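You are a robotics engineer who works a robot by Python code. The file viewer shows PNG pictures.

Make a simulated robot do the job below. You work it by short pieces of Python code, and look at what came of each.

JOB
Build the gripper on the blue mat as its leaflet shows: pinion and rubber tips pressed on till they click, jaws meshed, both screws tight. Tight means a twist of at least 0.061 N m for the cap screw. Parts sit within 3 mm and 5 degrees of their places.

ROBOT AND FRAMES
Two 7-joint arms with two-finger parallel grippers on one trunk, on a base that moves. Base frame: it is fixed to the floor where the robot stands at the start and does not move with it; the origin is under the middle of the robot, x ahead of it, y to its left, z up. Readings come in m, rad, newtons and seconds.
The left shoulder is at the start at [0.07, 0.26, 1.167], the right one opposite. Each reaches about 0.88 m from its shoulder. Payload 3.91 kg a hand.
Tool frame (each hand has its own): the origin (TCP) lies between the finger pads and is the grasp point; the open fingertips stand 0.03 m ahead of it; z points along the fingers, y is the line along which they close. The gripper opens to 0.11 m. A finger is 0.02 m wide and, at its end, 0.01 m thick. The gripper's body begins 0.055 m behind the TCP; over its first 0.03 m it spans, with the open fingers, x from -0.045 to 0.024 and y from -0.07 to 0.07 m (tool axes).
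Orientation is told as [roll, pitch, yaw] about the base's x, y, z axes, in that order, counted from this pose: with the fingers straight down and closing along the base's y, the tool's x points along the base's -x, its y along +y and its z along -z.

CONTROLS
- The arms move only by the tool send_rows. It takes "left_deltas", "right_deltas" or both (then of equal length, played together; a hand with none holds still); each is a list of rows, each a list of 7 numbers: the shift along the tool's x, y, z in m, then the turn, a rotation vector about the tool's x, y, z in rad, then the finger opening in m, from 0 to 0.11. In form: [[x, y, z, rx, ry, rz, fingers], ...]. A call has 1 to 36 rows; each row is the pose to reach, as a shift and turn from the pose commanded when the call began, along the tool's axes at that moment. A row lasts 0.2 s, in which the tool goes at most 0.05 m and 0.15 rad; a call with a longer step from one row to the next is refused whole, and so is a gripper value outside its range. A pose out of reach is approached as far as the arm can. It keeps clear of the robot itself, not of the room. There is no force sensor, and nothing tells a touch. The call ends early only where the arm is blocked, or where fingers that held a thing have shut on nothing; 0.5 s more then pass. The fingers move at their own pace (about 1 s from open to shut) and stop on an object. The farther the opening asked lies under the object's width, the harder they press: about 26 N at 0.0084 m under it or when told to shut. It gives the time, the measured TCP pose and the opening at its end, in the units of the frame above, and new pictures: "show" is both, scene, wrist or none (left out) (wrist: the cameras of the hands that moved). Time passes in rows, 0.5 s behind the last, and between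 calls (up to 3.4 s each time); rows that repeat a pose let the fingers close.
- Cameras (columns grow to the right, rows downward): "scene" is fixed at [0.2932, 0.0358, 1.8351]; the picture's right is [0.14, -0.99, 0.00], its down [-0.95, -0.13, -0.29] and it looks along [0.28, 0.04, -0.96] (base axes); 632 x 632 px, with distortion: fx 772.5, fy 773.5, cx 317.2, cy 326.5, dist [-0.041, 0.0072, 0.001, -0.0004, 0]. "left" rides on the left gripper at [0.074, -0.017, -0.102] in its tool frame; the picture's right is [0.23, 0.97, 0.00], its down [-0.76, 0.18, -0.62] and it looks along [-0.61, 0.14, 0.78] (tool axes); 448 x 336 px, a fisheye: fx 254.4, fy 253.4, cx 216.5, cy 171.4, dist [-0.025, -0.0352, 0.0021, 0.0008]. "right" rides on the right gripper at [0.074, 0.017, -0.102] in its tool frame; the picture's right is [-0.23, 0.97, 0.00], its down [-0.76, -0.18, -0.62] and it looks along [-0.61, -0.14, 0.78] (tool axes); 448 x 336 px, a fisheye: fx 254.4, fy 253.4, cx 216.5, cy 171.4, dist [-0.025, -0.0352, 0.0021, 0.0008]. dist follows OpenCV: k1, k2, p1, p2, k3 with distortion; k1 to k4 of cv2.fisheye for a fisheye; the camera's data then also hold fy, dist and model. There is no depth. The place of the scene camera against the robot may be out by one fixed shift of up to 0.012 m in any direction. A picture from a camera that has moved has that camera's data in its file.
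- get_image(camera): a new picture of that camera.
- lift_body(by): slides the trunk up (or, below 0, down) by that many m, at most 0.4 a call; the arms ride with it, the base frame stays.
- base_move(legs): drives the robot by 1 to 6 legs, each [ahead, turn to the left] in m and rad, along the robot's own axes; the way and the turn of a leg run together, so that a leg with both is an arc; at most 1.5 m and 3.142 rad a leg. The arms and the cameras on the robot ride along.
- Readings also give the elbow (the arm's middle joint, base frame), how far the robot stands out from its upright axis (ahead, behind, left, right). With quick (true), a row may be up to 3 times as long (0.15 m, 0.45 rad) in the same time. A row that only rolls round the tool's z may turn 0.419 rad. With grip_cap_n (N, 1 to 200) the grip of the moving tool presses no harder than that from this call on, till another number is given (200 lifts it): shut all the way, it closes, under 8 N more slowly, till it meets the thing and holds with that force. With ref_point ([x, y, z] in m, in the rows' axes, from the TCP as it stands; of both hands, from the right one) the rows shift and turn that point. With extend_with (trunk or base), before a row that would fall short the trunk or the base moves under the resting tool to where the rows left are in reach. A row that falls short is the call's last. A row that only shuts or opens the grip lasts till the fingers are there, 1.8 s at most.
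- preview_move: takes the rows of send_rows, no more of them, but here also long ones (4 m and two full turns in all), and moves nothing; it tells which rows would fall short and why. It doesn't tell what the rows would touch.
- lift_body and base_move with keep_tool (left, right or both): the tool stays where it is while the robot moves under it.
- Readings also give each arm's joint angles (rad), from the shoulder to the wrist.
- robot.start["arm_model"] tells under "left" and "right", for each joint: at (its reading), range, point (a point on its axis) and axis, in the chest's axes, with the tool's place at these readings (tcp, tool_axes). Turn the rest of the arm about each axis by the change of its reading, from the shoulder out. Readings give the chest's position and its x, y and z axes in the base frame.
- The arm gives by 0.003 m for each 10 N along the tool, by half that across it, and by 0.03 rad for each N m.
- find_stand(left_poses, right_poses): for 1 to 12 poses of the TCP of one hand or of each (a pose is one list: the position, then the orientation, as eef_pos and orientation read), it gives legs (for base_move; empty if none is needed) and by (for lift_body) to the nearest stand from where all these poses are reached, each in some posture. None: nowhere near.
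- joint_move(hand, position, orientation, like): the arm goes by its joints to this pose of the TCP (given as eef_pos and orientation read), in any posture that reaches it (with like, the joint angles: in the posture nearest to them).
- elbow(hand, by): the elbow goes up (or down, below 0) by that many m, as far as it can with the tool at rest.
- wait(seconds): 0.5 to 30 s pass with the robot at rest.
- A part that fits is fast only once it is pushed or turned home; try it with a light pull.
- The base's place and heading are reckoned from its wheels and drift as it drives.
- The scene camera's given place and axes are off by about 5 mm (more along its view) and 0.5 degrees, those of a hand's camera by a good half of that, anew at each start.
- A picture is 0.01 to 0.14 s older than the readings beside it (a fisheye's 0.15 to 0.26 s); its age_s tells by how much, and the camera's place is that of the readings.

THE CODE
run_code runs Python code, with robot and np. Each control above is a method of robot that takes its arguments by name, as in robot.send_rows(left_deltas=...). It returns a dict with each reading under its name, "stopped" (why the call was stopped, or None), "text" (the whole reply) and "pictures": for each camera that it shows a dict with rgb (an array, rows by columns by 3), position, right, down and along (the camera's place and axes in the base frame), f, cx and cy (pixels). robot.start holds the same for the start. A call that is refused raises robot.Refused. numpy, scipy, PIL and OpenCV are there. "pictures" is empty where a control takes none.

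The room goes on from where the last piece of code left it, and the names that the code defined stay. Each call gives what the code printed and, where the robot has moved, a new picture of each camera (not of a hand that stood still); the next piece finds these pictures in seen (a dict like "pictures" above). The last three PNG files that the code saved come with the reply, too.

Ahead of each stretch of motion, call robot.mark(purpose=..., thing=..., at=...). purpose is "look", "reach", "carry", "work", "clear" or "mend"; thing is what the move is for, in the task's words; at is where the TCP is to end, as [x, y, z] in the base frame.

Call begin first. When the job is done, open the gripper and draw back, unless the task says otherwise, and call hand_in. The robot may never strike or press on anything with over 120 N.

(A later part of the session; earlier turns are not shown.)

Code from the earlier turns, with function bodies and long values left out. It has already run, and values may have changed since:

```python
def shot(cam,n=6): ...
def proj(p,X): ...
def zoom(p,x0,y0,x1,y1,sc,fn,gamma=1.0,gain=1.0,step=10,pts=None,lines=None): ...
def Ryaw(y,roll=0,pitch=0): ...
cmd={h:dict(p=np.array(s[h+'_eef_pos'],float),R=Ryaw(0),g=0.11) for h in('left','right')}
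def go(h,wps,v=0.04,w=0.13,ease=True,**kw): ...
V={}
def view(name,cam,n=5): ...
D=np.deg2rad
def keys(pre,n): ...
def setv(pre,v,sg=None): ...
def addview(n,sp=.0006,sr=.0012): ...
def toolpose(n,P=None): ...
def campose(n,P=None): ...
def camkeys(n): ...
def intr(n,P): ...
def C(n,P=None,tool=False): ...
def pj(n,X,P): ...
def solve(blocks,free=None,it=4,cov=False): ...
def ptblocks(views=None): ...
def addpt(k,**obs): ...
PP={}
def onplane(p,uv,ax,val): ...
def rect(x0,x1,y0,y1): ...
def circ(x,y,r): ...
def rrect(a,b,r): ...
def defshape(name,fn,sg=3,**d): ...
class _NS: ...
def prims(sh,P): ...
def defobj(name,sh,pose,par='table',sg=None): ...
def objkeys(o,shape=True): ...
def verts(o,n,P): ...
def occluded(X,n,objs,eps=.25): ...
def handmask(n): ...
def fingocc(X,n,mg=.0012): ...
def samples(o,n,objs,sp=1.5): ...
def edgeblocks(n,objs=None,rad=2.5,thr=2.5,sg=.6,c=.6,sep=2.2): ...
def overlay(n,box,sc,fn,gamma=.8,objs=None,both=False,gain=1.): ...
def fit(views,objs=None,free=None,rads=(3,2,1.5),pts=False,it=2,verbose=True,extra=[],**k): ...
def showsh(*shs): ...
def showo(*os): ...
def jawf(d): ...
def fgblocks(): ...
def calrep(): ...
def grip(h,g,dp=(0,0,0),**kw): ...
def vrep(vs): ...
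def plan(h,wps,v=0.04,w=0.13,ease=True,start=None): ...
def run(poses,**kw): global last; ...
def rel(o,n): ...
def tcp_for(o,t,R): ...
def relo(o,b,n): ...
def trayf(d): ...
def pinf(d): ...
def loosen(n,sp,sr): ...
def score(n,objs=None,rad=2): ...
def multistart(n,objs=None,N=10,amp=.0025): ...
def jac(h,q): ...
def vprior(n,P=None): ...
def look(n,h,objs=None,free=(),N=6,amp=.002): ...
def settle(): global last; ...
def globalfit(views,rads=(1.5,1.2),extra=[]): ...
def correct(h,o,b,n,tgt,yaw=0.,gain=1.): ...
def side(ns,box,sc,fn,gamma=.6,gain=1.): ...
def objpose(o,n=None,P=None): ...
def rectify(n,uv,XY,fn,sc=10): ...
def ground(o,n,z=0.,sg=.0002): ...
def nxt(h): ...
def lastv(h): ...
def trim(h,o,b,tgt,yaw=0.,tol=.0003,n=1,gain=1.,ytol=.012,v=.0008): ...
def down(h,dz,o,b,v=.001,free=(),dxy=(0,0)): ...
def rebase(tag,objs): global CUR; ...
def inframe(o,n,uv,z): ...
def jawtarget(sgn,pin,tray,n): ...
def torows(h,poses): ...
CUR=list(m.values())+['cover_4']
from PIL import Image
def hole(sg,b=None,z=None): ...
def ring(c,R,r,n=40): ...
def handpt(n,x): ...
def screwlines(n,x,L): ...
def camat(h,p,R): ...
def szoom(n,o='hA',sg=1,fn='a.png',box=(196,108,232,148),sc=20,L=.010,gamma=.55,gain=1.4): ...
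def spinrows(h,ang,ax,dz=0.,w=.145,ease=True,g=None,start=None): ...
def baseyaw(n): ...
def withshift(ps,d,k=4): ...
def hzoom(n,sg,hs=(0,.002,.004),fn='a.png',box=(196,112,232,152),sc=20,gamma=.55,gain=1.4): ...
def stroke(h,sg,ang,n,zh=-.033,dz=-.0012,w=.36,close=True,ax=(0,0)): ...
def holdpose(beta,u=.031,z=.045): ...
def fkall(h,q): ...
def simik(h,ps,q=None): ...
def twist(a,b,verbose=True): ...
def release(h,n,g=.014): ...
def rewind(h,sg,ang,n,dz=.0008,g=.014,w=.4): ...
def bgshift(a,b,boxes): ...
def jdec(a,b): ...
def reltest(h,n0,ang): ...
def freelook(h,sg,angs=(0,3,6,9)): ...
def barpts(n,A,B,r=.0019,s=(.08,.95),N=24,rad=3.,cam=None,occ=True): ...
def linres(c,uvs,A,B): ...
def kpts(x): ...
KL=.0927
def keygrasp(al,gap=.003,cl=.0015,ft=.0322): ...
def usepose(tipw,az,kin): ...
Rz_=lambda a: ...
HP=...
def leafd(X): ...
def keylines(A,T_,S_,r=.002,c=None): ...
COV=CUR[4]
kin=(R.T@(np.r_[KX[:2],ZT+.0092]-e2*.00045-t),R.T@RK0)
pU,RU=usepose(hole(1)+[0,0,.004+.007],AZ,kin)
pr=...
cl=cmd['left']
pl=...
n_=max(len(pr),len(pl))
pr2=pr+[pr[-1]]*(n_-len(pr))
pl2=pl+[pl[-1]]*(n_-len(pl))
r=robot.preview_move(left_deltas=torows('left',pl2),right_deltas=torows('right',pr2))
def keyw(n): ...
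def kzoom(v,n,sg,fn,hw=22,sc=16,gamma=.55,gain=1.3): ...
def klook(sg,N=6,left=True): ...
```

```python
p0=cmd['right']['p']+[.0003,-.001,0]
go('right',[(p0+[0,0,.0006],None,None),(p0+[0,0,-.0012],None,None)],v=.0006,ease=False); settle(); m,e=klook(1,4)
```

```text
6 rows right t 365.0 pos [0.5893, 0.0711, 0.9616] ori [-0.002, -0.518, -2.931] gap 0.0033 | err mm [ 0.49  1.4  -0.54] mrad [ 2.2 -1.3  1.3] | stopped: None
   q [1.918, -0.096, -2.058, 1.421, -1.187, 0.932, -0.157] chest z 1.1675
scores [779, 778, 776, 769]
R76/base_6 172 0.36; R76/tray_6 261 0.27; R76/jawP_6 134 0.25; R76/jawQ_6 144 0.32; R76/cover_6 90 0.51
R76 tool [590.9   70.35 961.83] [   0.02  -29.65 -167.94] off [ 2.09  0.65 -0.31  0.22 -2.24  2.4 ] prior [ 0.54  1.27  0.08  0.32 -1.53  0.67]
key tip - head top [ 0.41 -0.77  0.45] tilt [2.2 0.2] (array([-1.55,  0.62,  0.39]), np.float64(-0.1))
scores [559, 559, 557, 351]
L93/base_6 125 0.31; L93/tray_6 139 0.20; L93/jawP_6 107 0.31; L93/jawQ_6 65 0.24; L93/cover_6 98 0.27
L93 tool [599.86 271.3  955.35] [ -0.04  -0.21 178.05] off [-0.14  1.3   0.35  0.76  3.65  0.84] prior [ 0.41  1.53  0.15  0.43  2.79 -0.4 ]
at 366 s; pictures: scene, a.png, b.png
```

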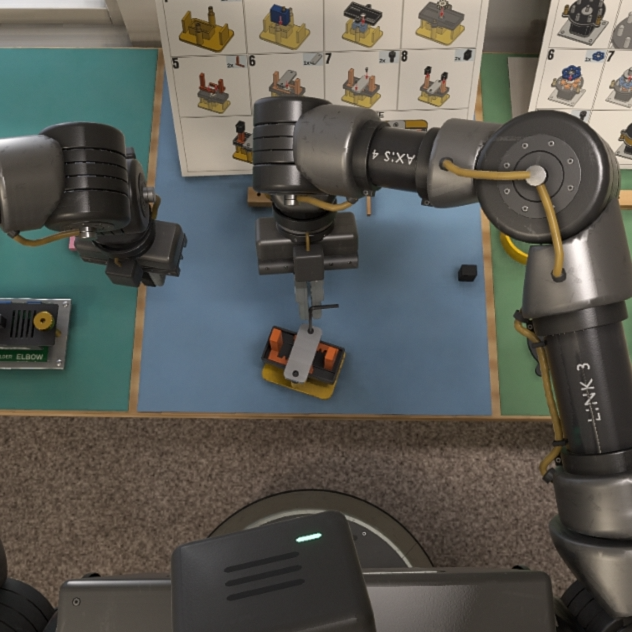

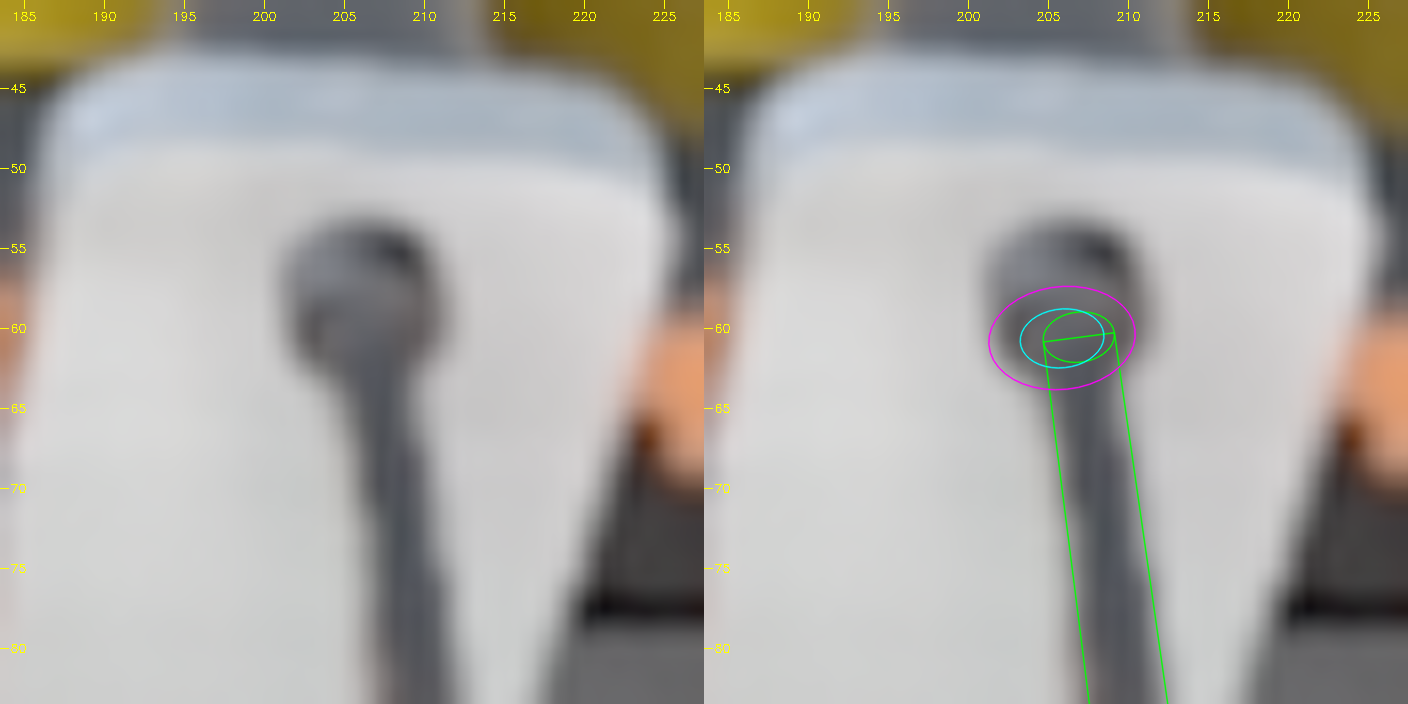

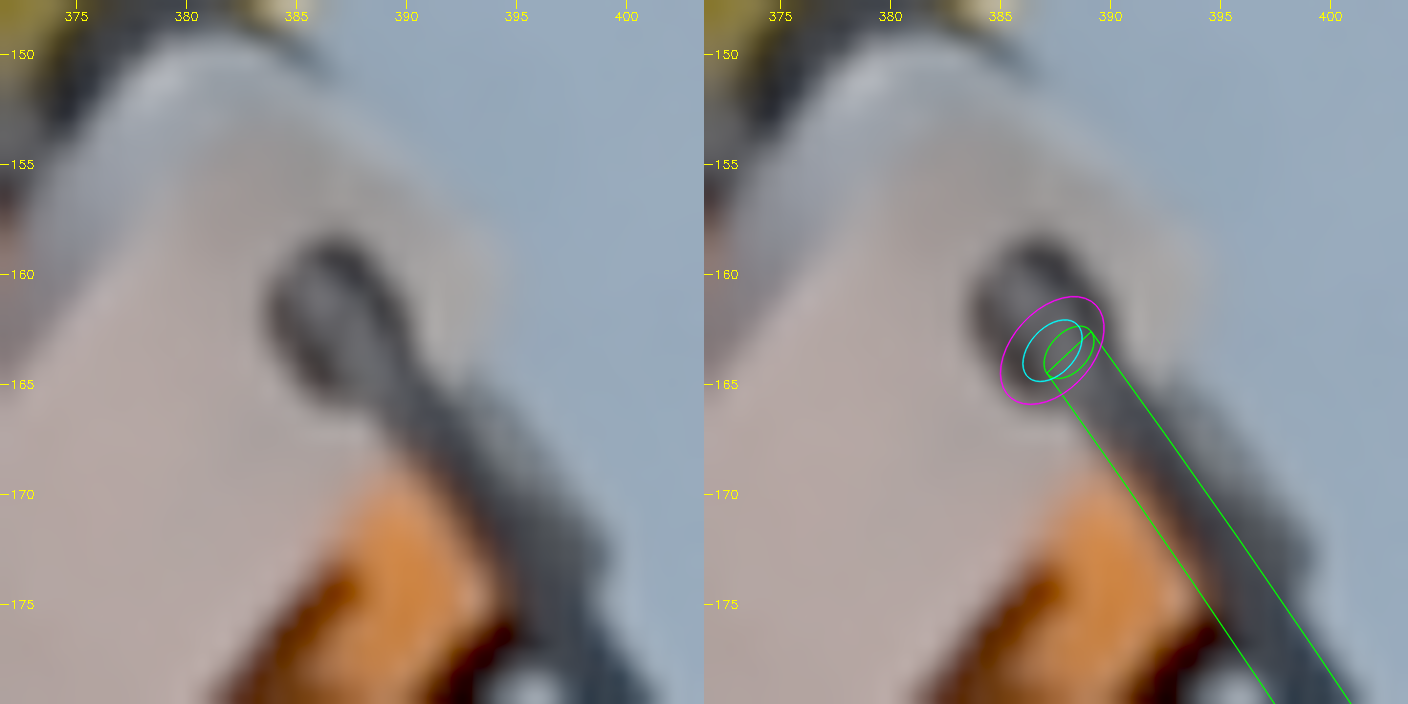

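```python
p0=cmd['right']['p']+[-.00012,.00015,0]
go('right',[(p0+[0,0,-.0002],None,None),(p0+[0,0,-.002],None,None)],v=.0004,ease=False); settle(); m,e=klook(1,4)
```

```text
6 rows right t 366.9 pos [0.5892, 0.0693, 0.9616] ori [0.0, -0.522, -2.93] gap 0.0033 | err mm [ 0.51 -0.55  1.46] mrad [-0.4  2.2  3.2] | stopped: None
   q [1.916, -0.098, -2.061, 1.415, -1.187, 0.935, -0.161] chest z 1.1675
scores [760, 758, 758, 758]
R77/base_6 176 0.36; R77/tray_6 258 0.30; R77/jawP_6 132 0.34; R77/jawQ_6 155 0.35; R77/cover_6 85 0.47
R77 tool [590.78  70.4  961.02] [   0.01  -29.91 -167.91] off [ 2.09  0.55  0.88 -0.49  2.2   2.76] prior [ 0.56  0.68  1.6  -1.43  1.37  1.77]
key tip - head top [-0.13 -0.8  -0.28] tilt [-2.2 -0.5] (array([-1.53,  0.14,  0.71]), np.float64(-0.06))
scores [554, 554, 554, 552]
L94/base_6 121 0.27; L94/tray_6 139 0.26; L94/jawP_6 106 0.28; L94/jawQ_6 68 0.25; L94/cover_6 99 0.27
L94 tool [599.75 271.41 955.59] [ -0.    -0.18 177.98] off [-0.25  1.41  0.59  0.2   3.18 -0.28] prior [ 0.19  1.26  0.27 -0.17  2.53 -0.56]
at 367 s; pictures: scene, a.png, b.png
```

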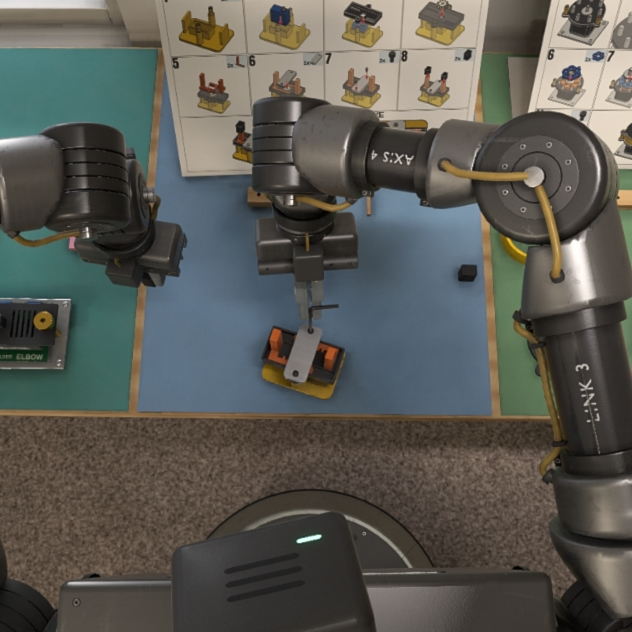

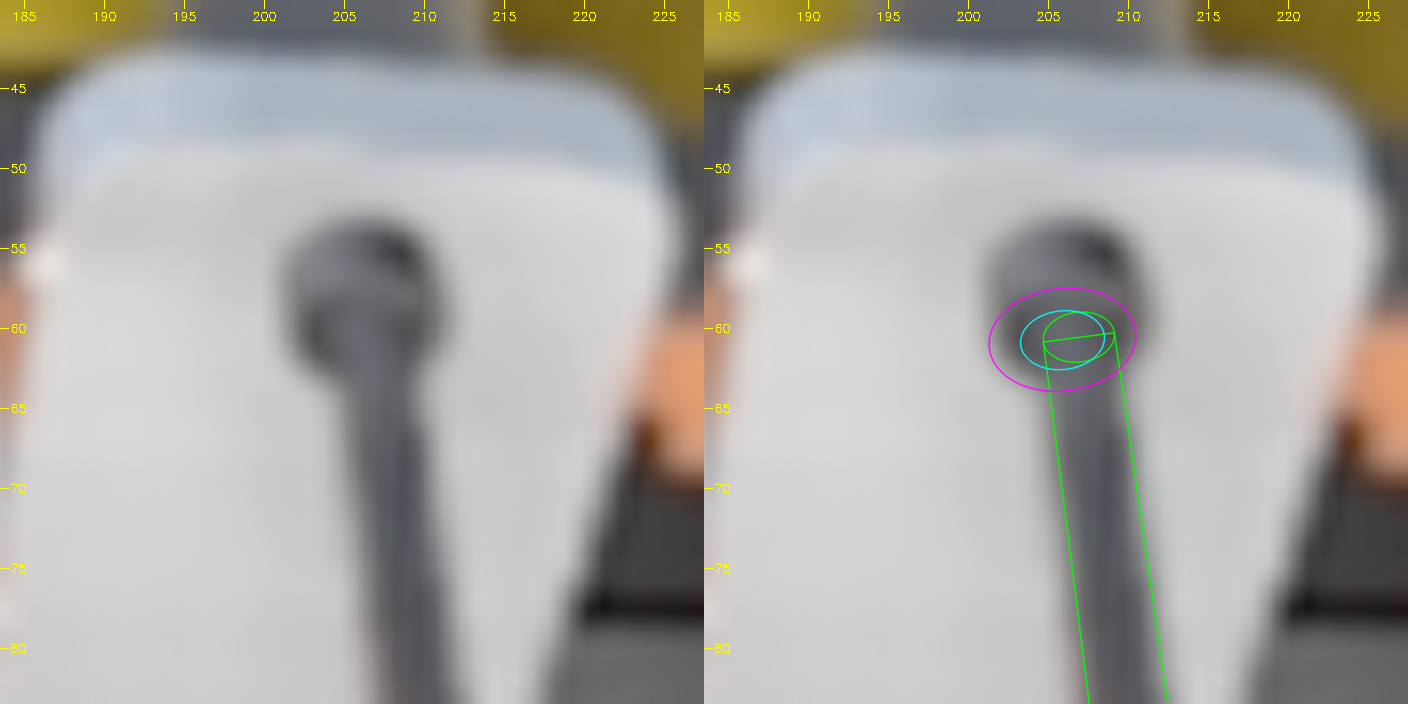

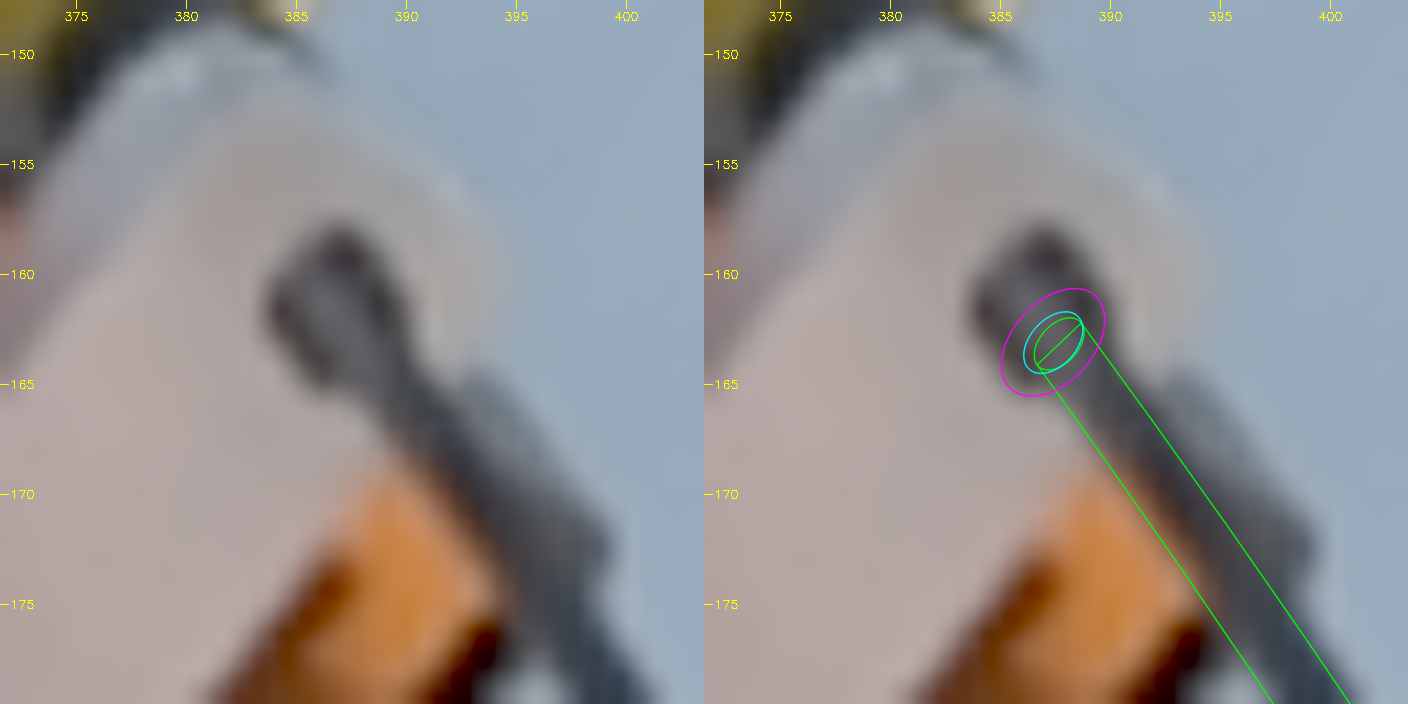

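```python
def kturn(ang,d=(0,0,0),w=.07):
    c=cmd['right']; ax=c['R']@(kin[0]+kin[1][:,2]*KL)
    run({'right':withshift(spinrows('right',-ang,ax,w=w),d,k=2)}); settle()
def klook(sg,N=4,left=True,angs=None):
    m=nxt('right')
    if angs is None: look(m,'right',N=N,amp=.0015)
    else:
        view(m,'right'); addview(m); V[m]['objs']=list(CUR); out=[]; c=cmd['right']; arm=c['R']@(kin[0]+kin[1][:,2]*KL)
        for a in angs:
            pr=vprior(m).copy(); pr[5]+=D(a); pr[:2]=(hole(sg)-Rz_(D(a))@arm-c['p'])[:2]; pr[2]-=.0004
            setv('v:'+m,pr,[.0015,.0015,.0006,.002,.002,.03]); out.append(multistart(m,CUR,3,.001)[0])
        print('scores',[round(o[0]) for o in out]); out.sort(key=lambda r:-r[0])
        for k,v in zip(keys('v:'+m,6),out[0][1]): PP[k]=v
    A,T_,S_=keyw(m); e=T_-hole(sg)-[0,0,.004]; pr=vprior(m); c=cmd['right']; arm=c['R']@(kin[0]+kin[1][:,2]*KL); de=pr[:3]+np.cross(pr[3:],arm)
    P_=barpts(m,A,T_,r=.0016,s=(.45,.92),N=16,rad=2,occ=False); lr=np.median(linres(C(m),np.array([p[0] for p in P_]),A,T_)) if P_ else np.nan
    print(m,'key tip - head top',np.round(e*1e3,2),'enc z',round((c['p']+arm+de-hole(sg))[2]*1e3-4,2),'give',np.round(de*1e3,2),'base yaw',baseyaw(m)[1],'lag',round(pr[5]*1e3,1),'line res',round(lr,2)); kzoom(m,m,sg,'a.png')
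    if left:
        n=nxt('left'); look(n,'left',N=N,amp=.0015); kzoom(n,m,sg,'b.png',hw=16,sc=22)
    return m,e
robot.mark(purpose='work',thing='first cap screw (with the hex key)',at=[float(x) for x in cmd['right']['p']])
kturn(D(20),(0,.0004,-.0003)); m,e=klook(1,angs=(0,3,8))
```

```text
7 rows right t 369.1 pos [0.5892, 0.0643, 0.9595] ori [-0.004, -0.522, 3.007] gap 0.0033 | err mm [ 0.31  0.18 -0.34] mrad [3.9 1.7 4.1] | stopped: None
   q [1.838, 0.082, -1.902, 1.548, -1.136, 0.784, 0.248] chest z 1.167
scores [962, 963, 463]
R78 key tip - head top [-0.8  -0.27 -2.91] enc z -1.77 give [-0.28  0.7  -0.27] base yaw 0.03 lag 3.1 line res -0.4
scores [586, 586, 586, 586]
L95/base_6 124 0.29; L95/tray_6 145 0.23; L95/jawP_6 109 0.27; L95/jawQ_6 68 0.19; L95/cover_6 104 0.29
L95 tool [599.87 271.36 955.4 ] [ -0.    -0.2  178.04] off [-0.13  1.36  0.4   0.18  3.54  0.71] prior [ 0.24  1.41  0.68 -0.28  2.62 -0.64]
at 370 s; pictures: scene, right, a.png, b.png
```

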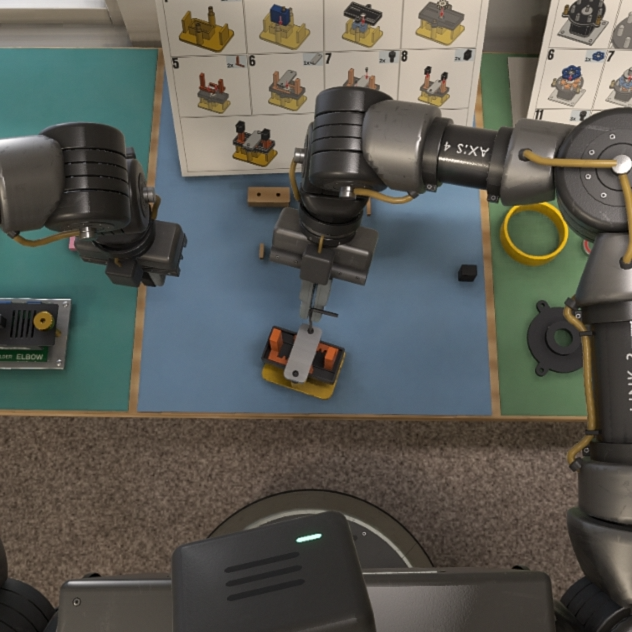

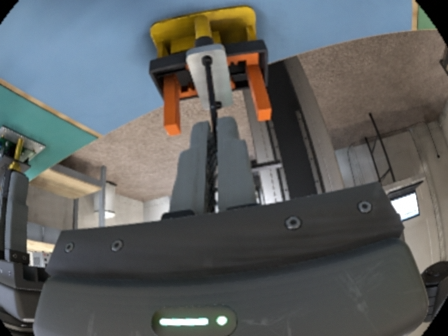

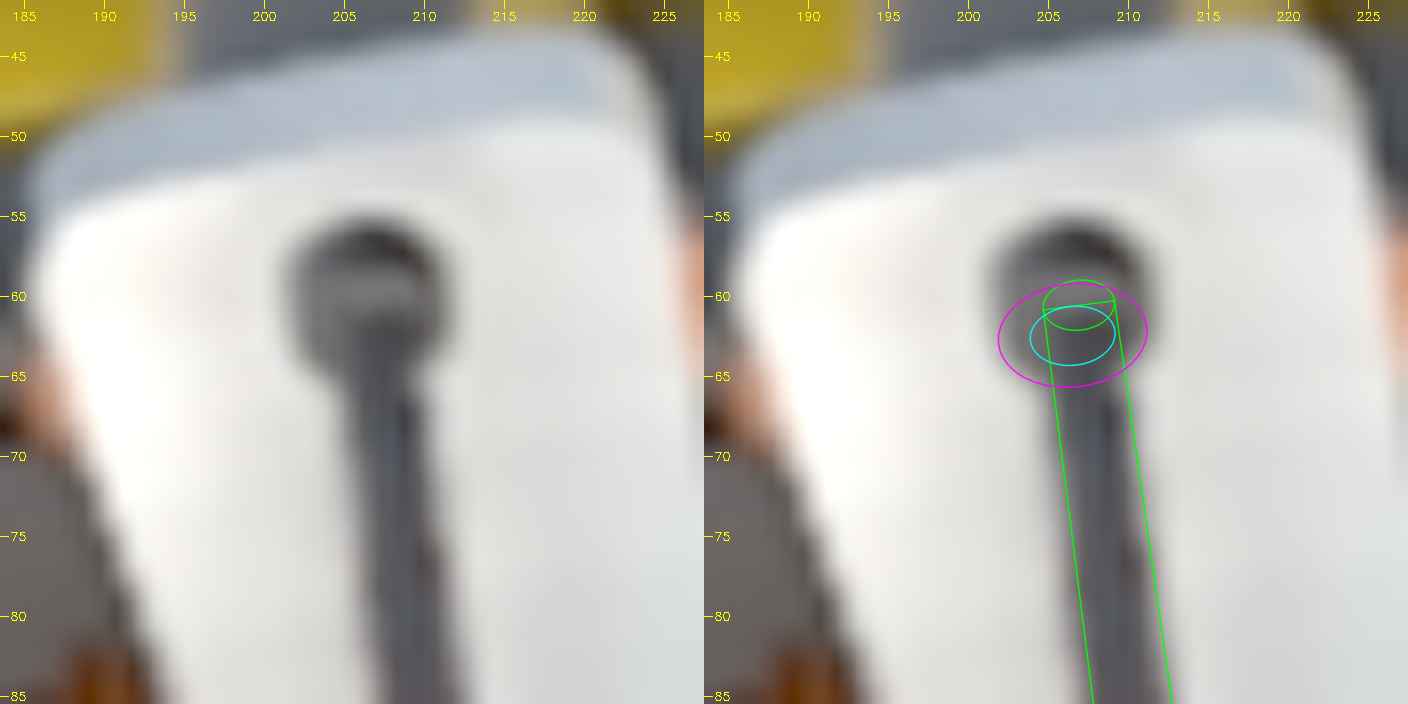

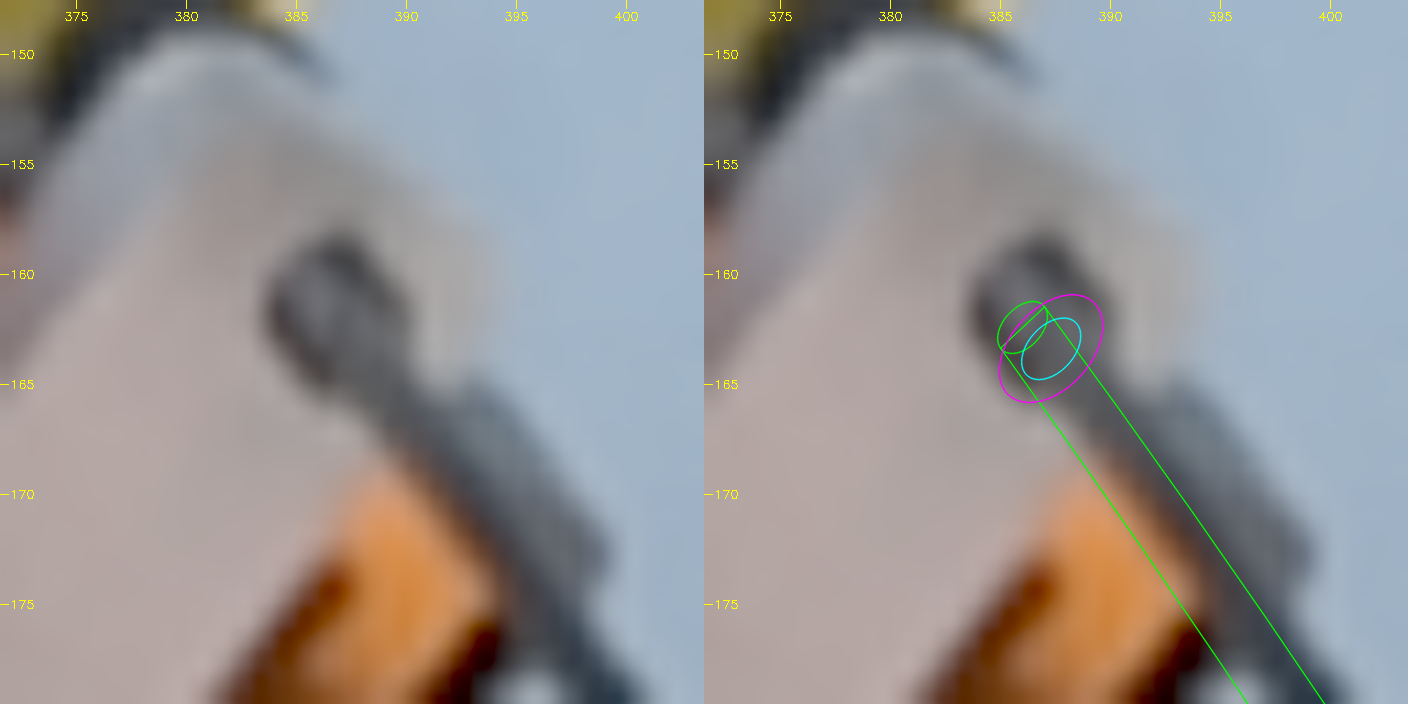

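```python
kturn(D(14),(.0002,0,-.0015)); m,e=klook(1,angs=(0,4,8,12),left=False)
side(['R73','R78',m],(235,145,295,185),10,'b.png',gamma=.7)
```

```text
6 rows right t 371.3 pos [0.5884, 0.0601, 0.9603] ori [-0.003, -0.515, 2.755] gap 0.0033 | err mm [0.44 0.13 1.96] mrad [ 0.7 -5.4 -3. ] | stopped: None
   q [1.778, 0.195, -1.792, 1.662, -1.112, 0.642, 0.538] chest z 1.1671
scores [799, 795, 443, 343]
R79 key tip - head top [-0.72 -0.61 -2.94] enc z -1.22 give [0.61 1.01 1.78] base yaw 0.02 lag -2.8 line res -0.69
at 372 s; pictures: scene, right, a.png, b.png
```

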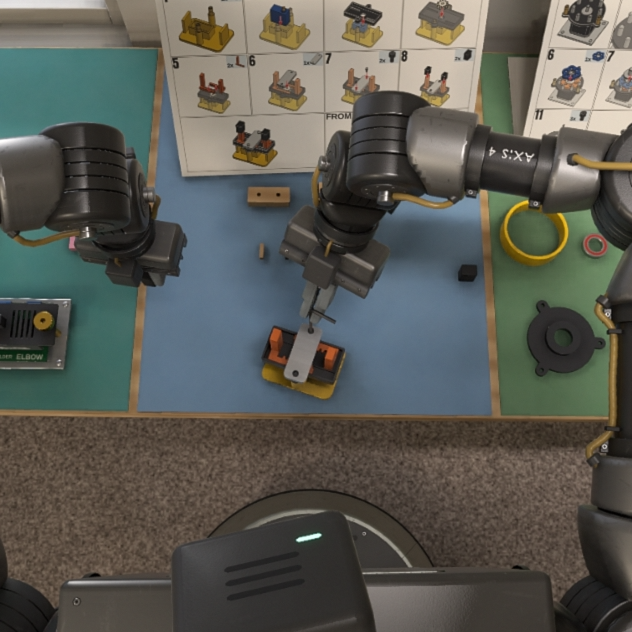

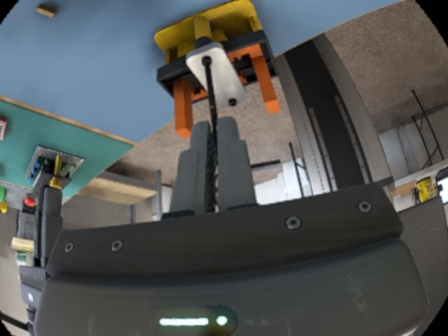

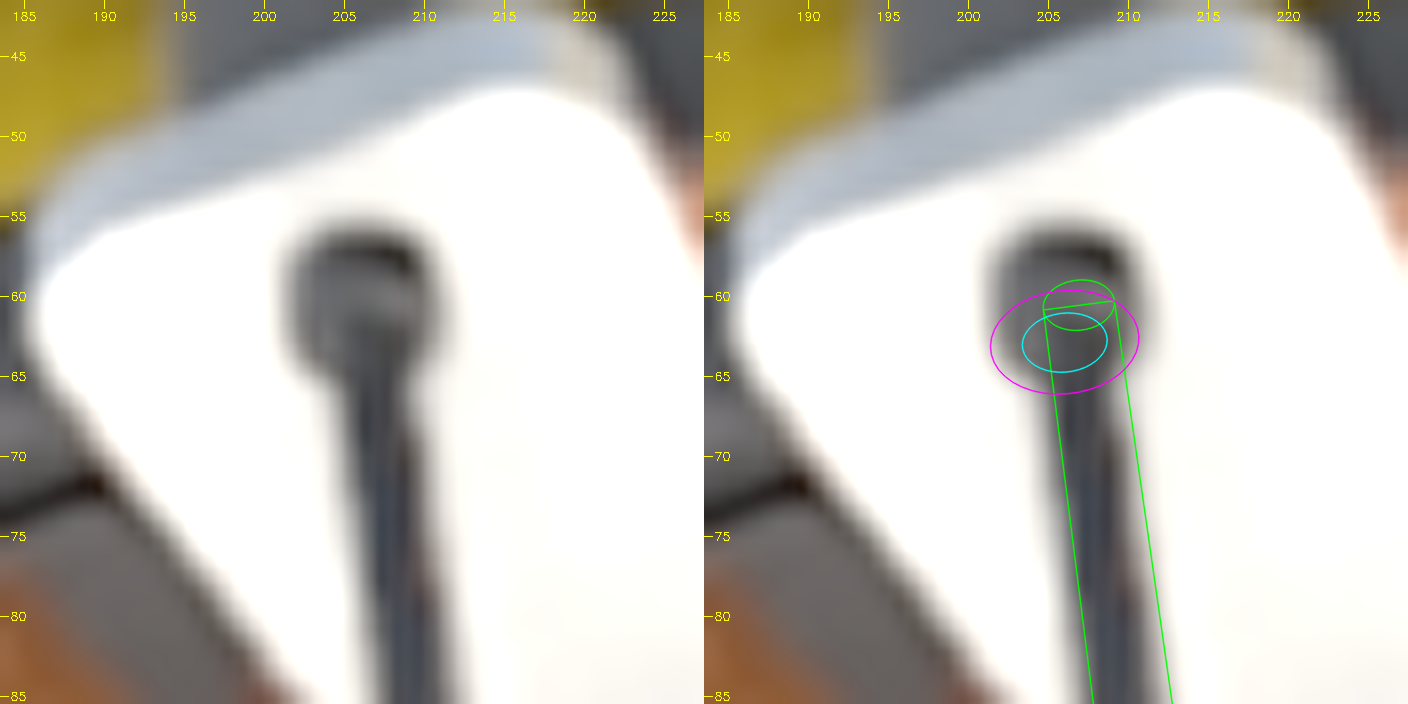

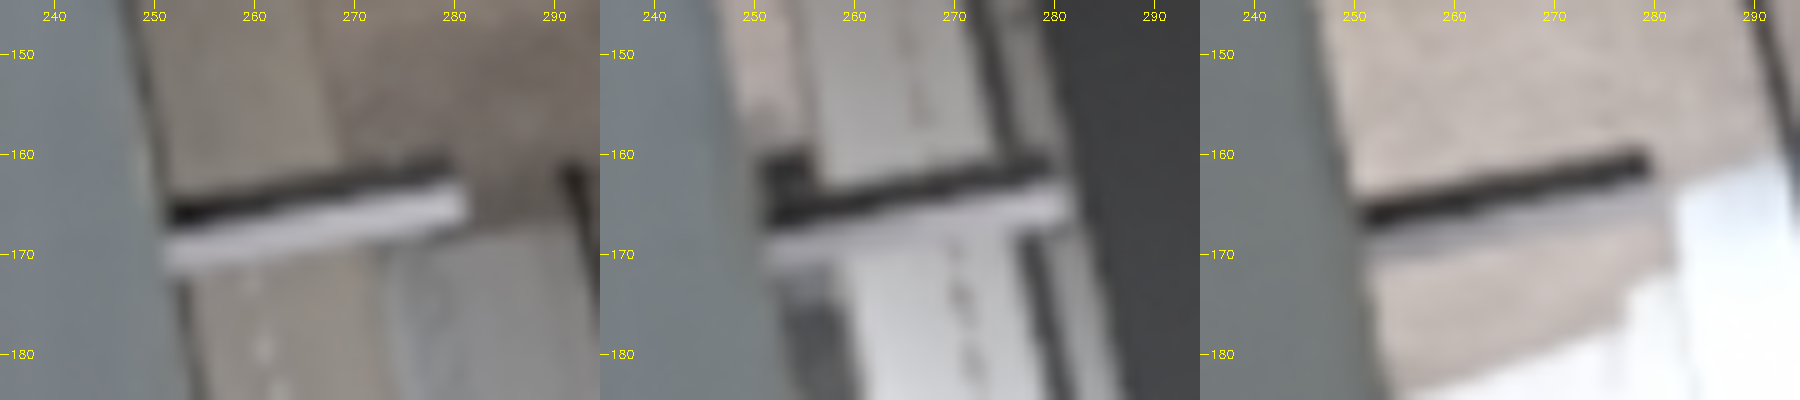

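```python
kturn(D(14),(-.0002,.0002,-.0002)); m,e=klook(1,angs=(0,4,8,12),left=False)
side(['R73','R79',m],(235,145,295,185),10,'b.png',gamma=.7)
def szk(m,fn):
    p=shot('scene',9); c=C('S12'); c['f32']=p['f32']; cc=cmd['right']; A=cc['p']+cc['R']@kin[0]+[.001,0,0]; K=(A,A+cc['R']@kin[1][:,2]*KL,A+cc['R']@kin[1][:,0]*.034); uv=proj(c,A)[0]
    zoom(c,uv[0]-30,uv[1]-25,uv[0]+40,uv[1]+35,12,fn,gamma=.7,lines=keylines(*K,r=.0017,c=c))
szk(m,'c.png')
```

```text
6 rows right t 373.2 pos [0.5853, 0.0571, 0.9601] ori [-0.007, -0.517, 2.522] gap 0.0036 | err mm [-0.37  0.69  1.96] mrad [ 3.4 -5.9  6.4] | stopped: None
   q [1.724, 0.291, -1.705, 1.777, -1.079, 0.506, 0.806] chest z 1.1671
scores [810, 806, 398, 414]
R80 key tip - head top [-1.42  0.25 -3.  ] enc z -2.06 give [-0.08  1.12  1.14] base yaw -0.25 lag 3.7 line res -0.97
at 374 s; pictures: scene, right, a.png, b.png, c.png
```

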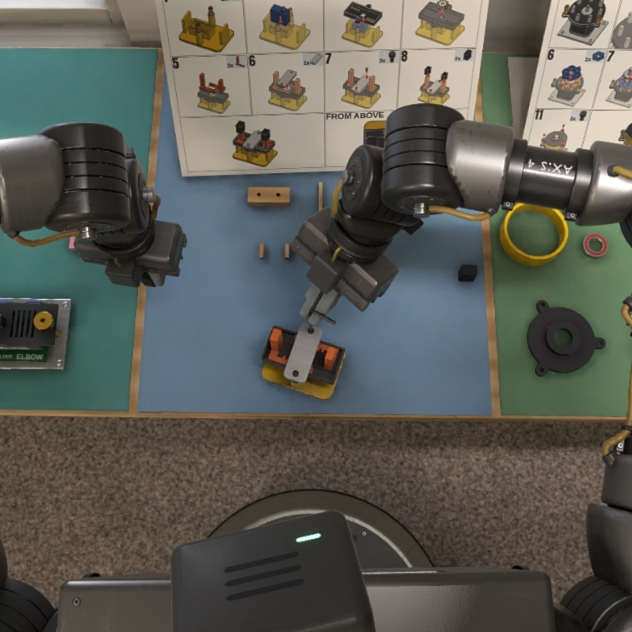

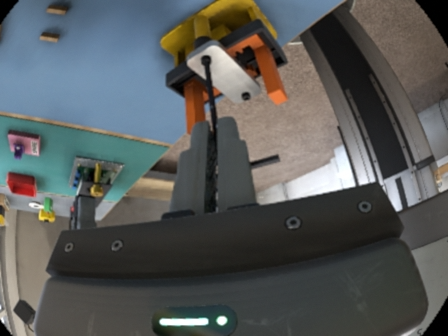

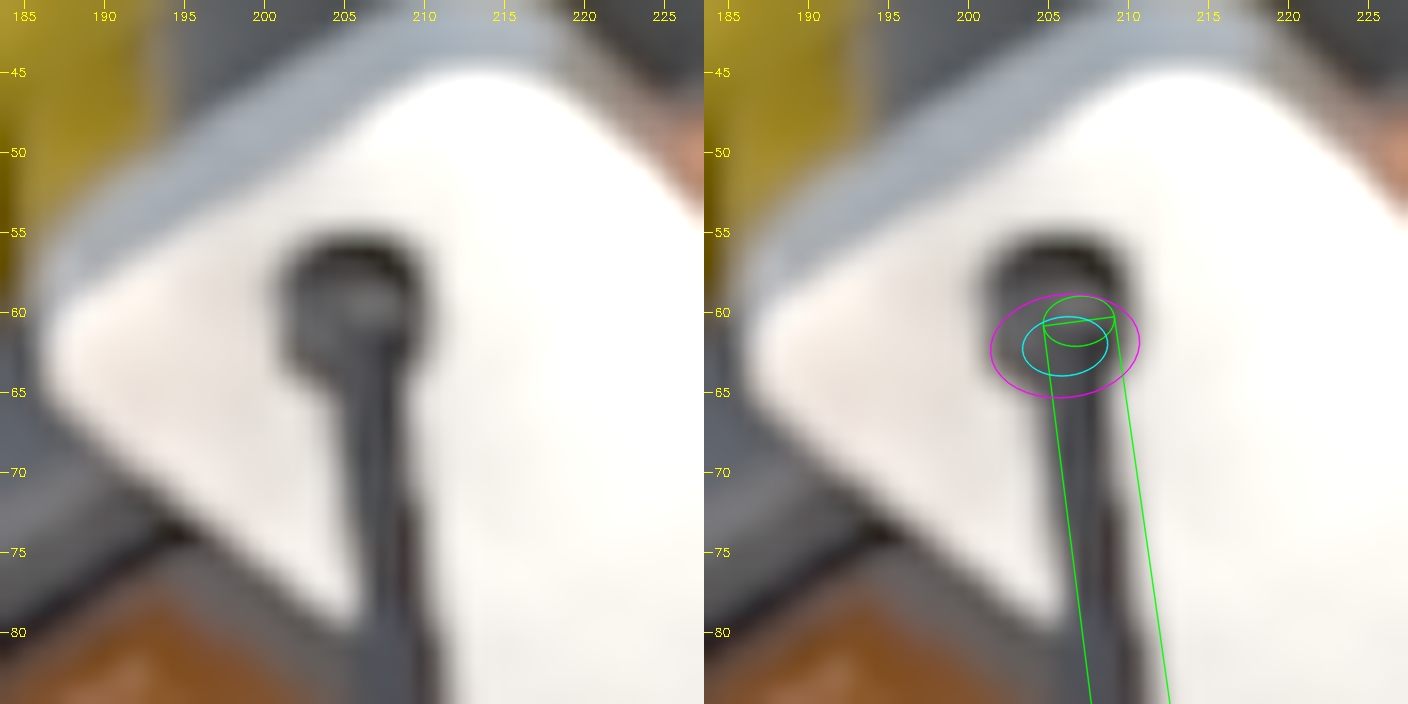

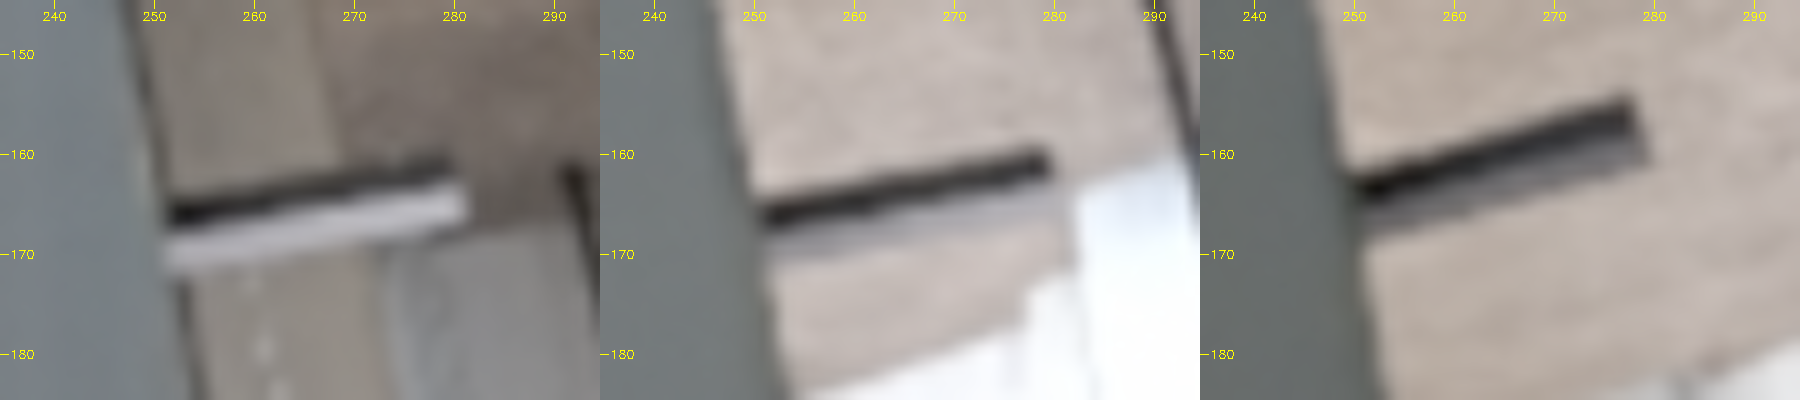

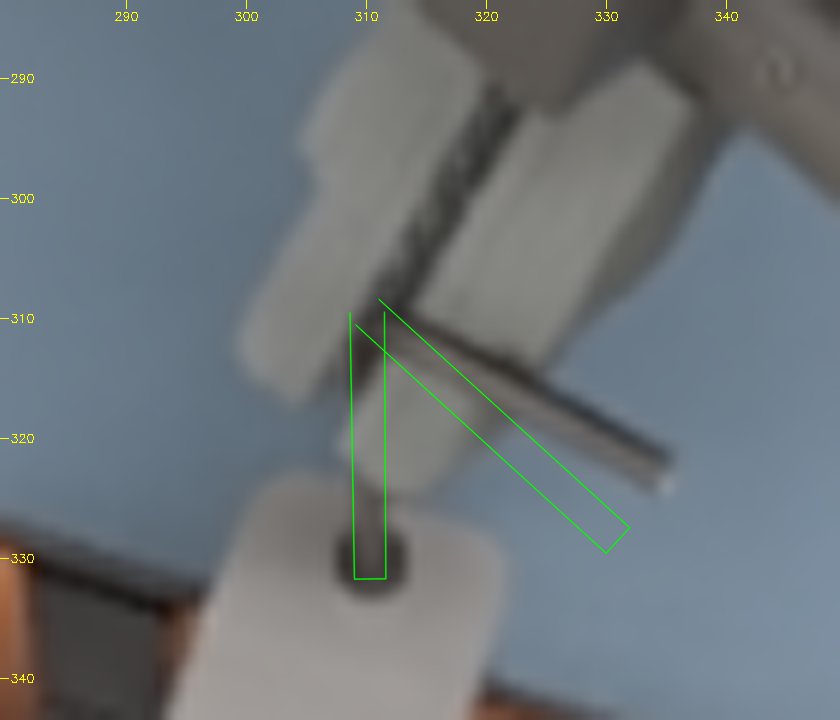

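```python
kturn(D(6),(0,0,0),w=.04); m,e=klook(1,angs=(0,2,4,6),left=False)
side(['R73','R80',m],(235,145,295,185),10,'b.png',gamma=.7); szk(m,'c.png')
```

```text
5 rows right t 374.8 pos [0.5846, 0.0548, 0.9587] ori [-0.003, -0.524, 2.412] gap 0.0031 | err mm [ 0.1  -0.18  0.56] mrad [4.9 1.3 3. ] | stopped: None
   q [1.703, 0.328, -1.676, 1.824, -1.066, 0.449, 0.922] chest z 1.1671
scores [830, 828, 826, 832]
R81 key tip - head top [-1.06  0.67 -2.63] enc z -2.08 give [0.02 0.74 1.12] base yaw -1.69 lag 2.4 line res -0.39
at 375 s; pictures: scene, right, a.png, b.png, c.png
```

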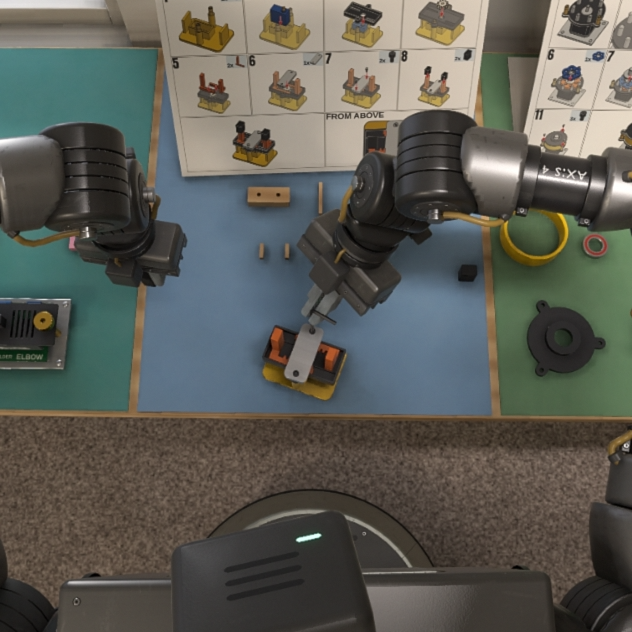

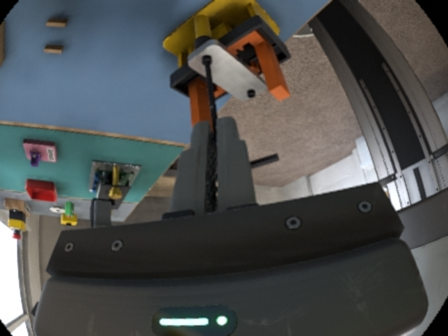

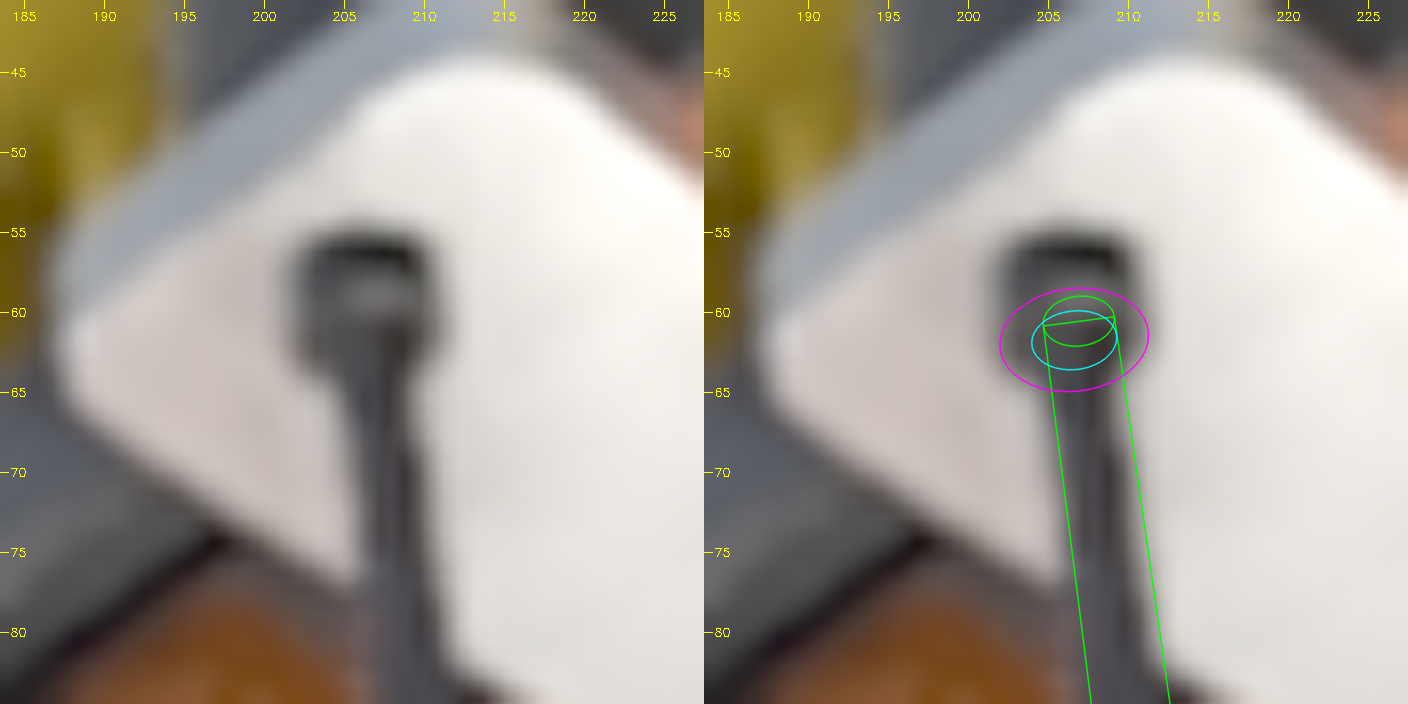

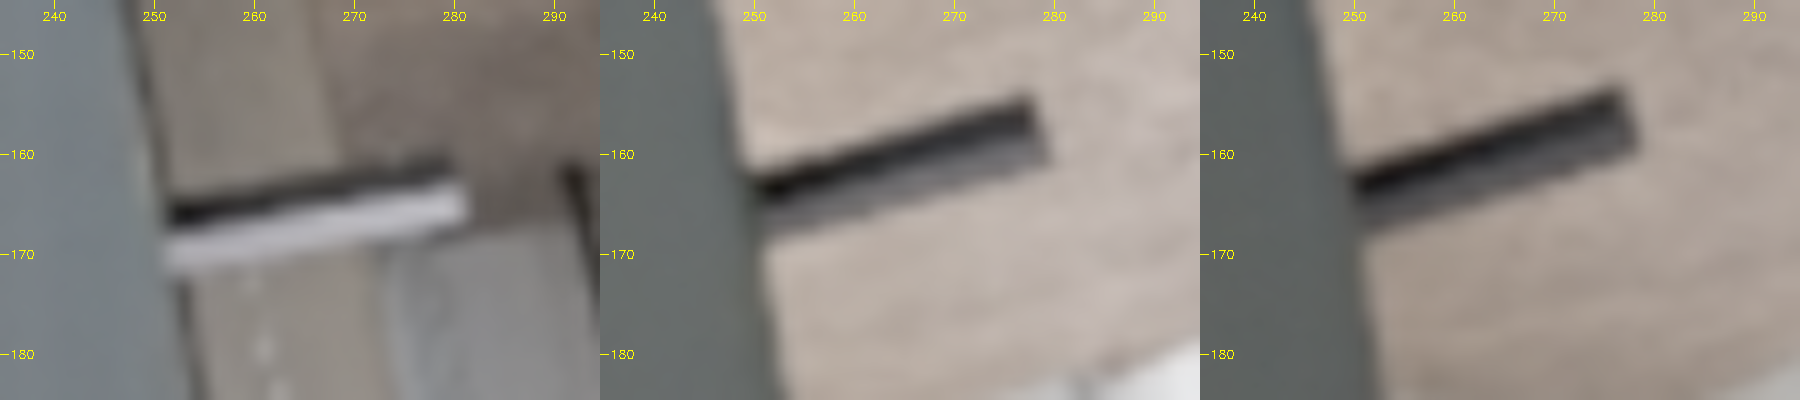

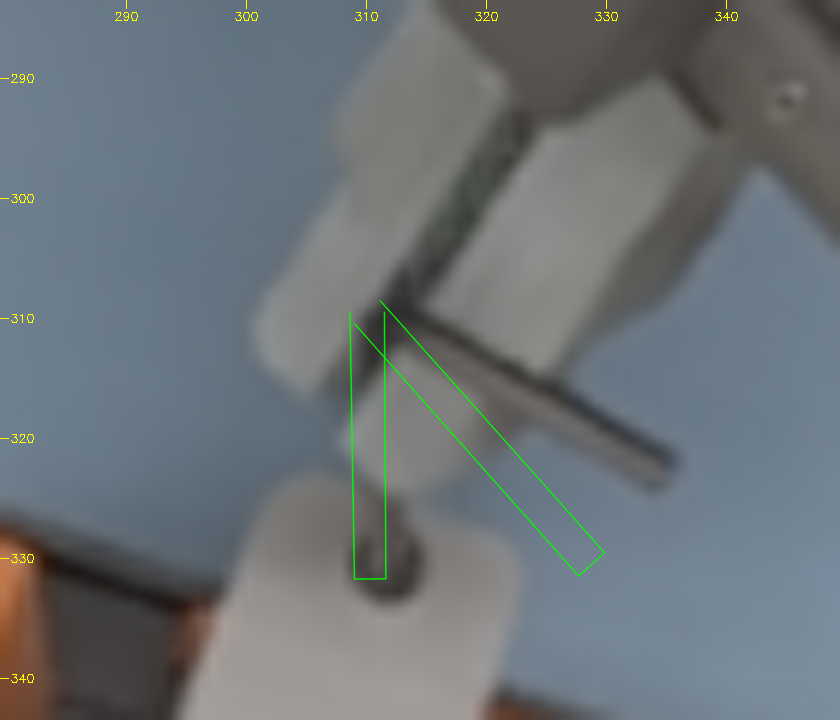

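```python
kturn(D(8),(0,.0002,-.0003),w=.05); m,e=klook(1,angs=(1.5,4,7,9.5),left=False)
side(['R80','R81',m],(235,140,295,180),10,'b.png',gamma=.7); szk(m,'c.png')
```

```text
5 rows right t 376.7 pos [0.5829, 0.0529, 0.9586] ori [0.002, -0.523, 2.267] gap 0.003 | err mm [ 0.17 -0.57  0.76] mrad [1.5 3.3 0.2] | stopped: None
   q [1.681, 0.365, -1.641, 1.89, -1.052, 0.365, 1.08] chest z 1.167
scores [748, 751, 470, 379]
R82 key tip - head top [-1.36  0.43 -2.7 ] enc z -2.6 give [-0.37 -0.2   0.9 ] base yaw -2.32 lag 1.1 line res -0.96
at 377 s; pictures: scene, right, a.png, b.png, c.png
```

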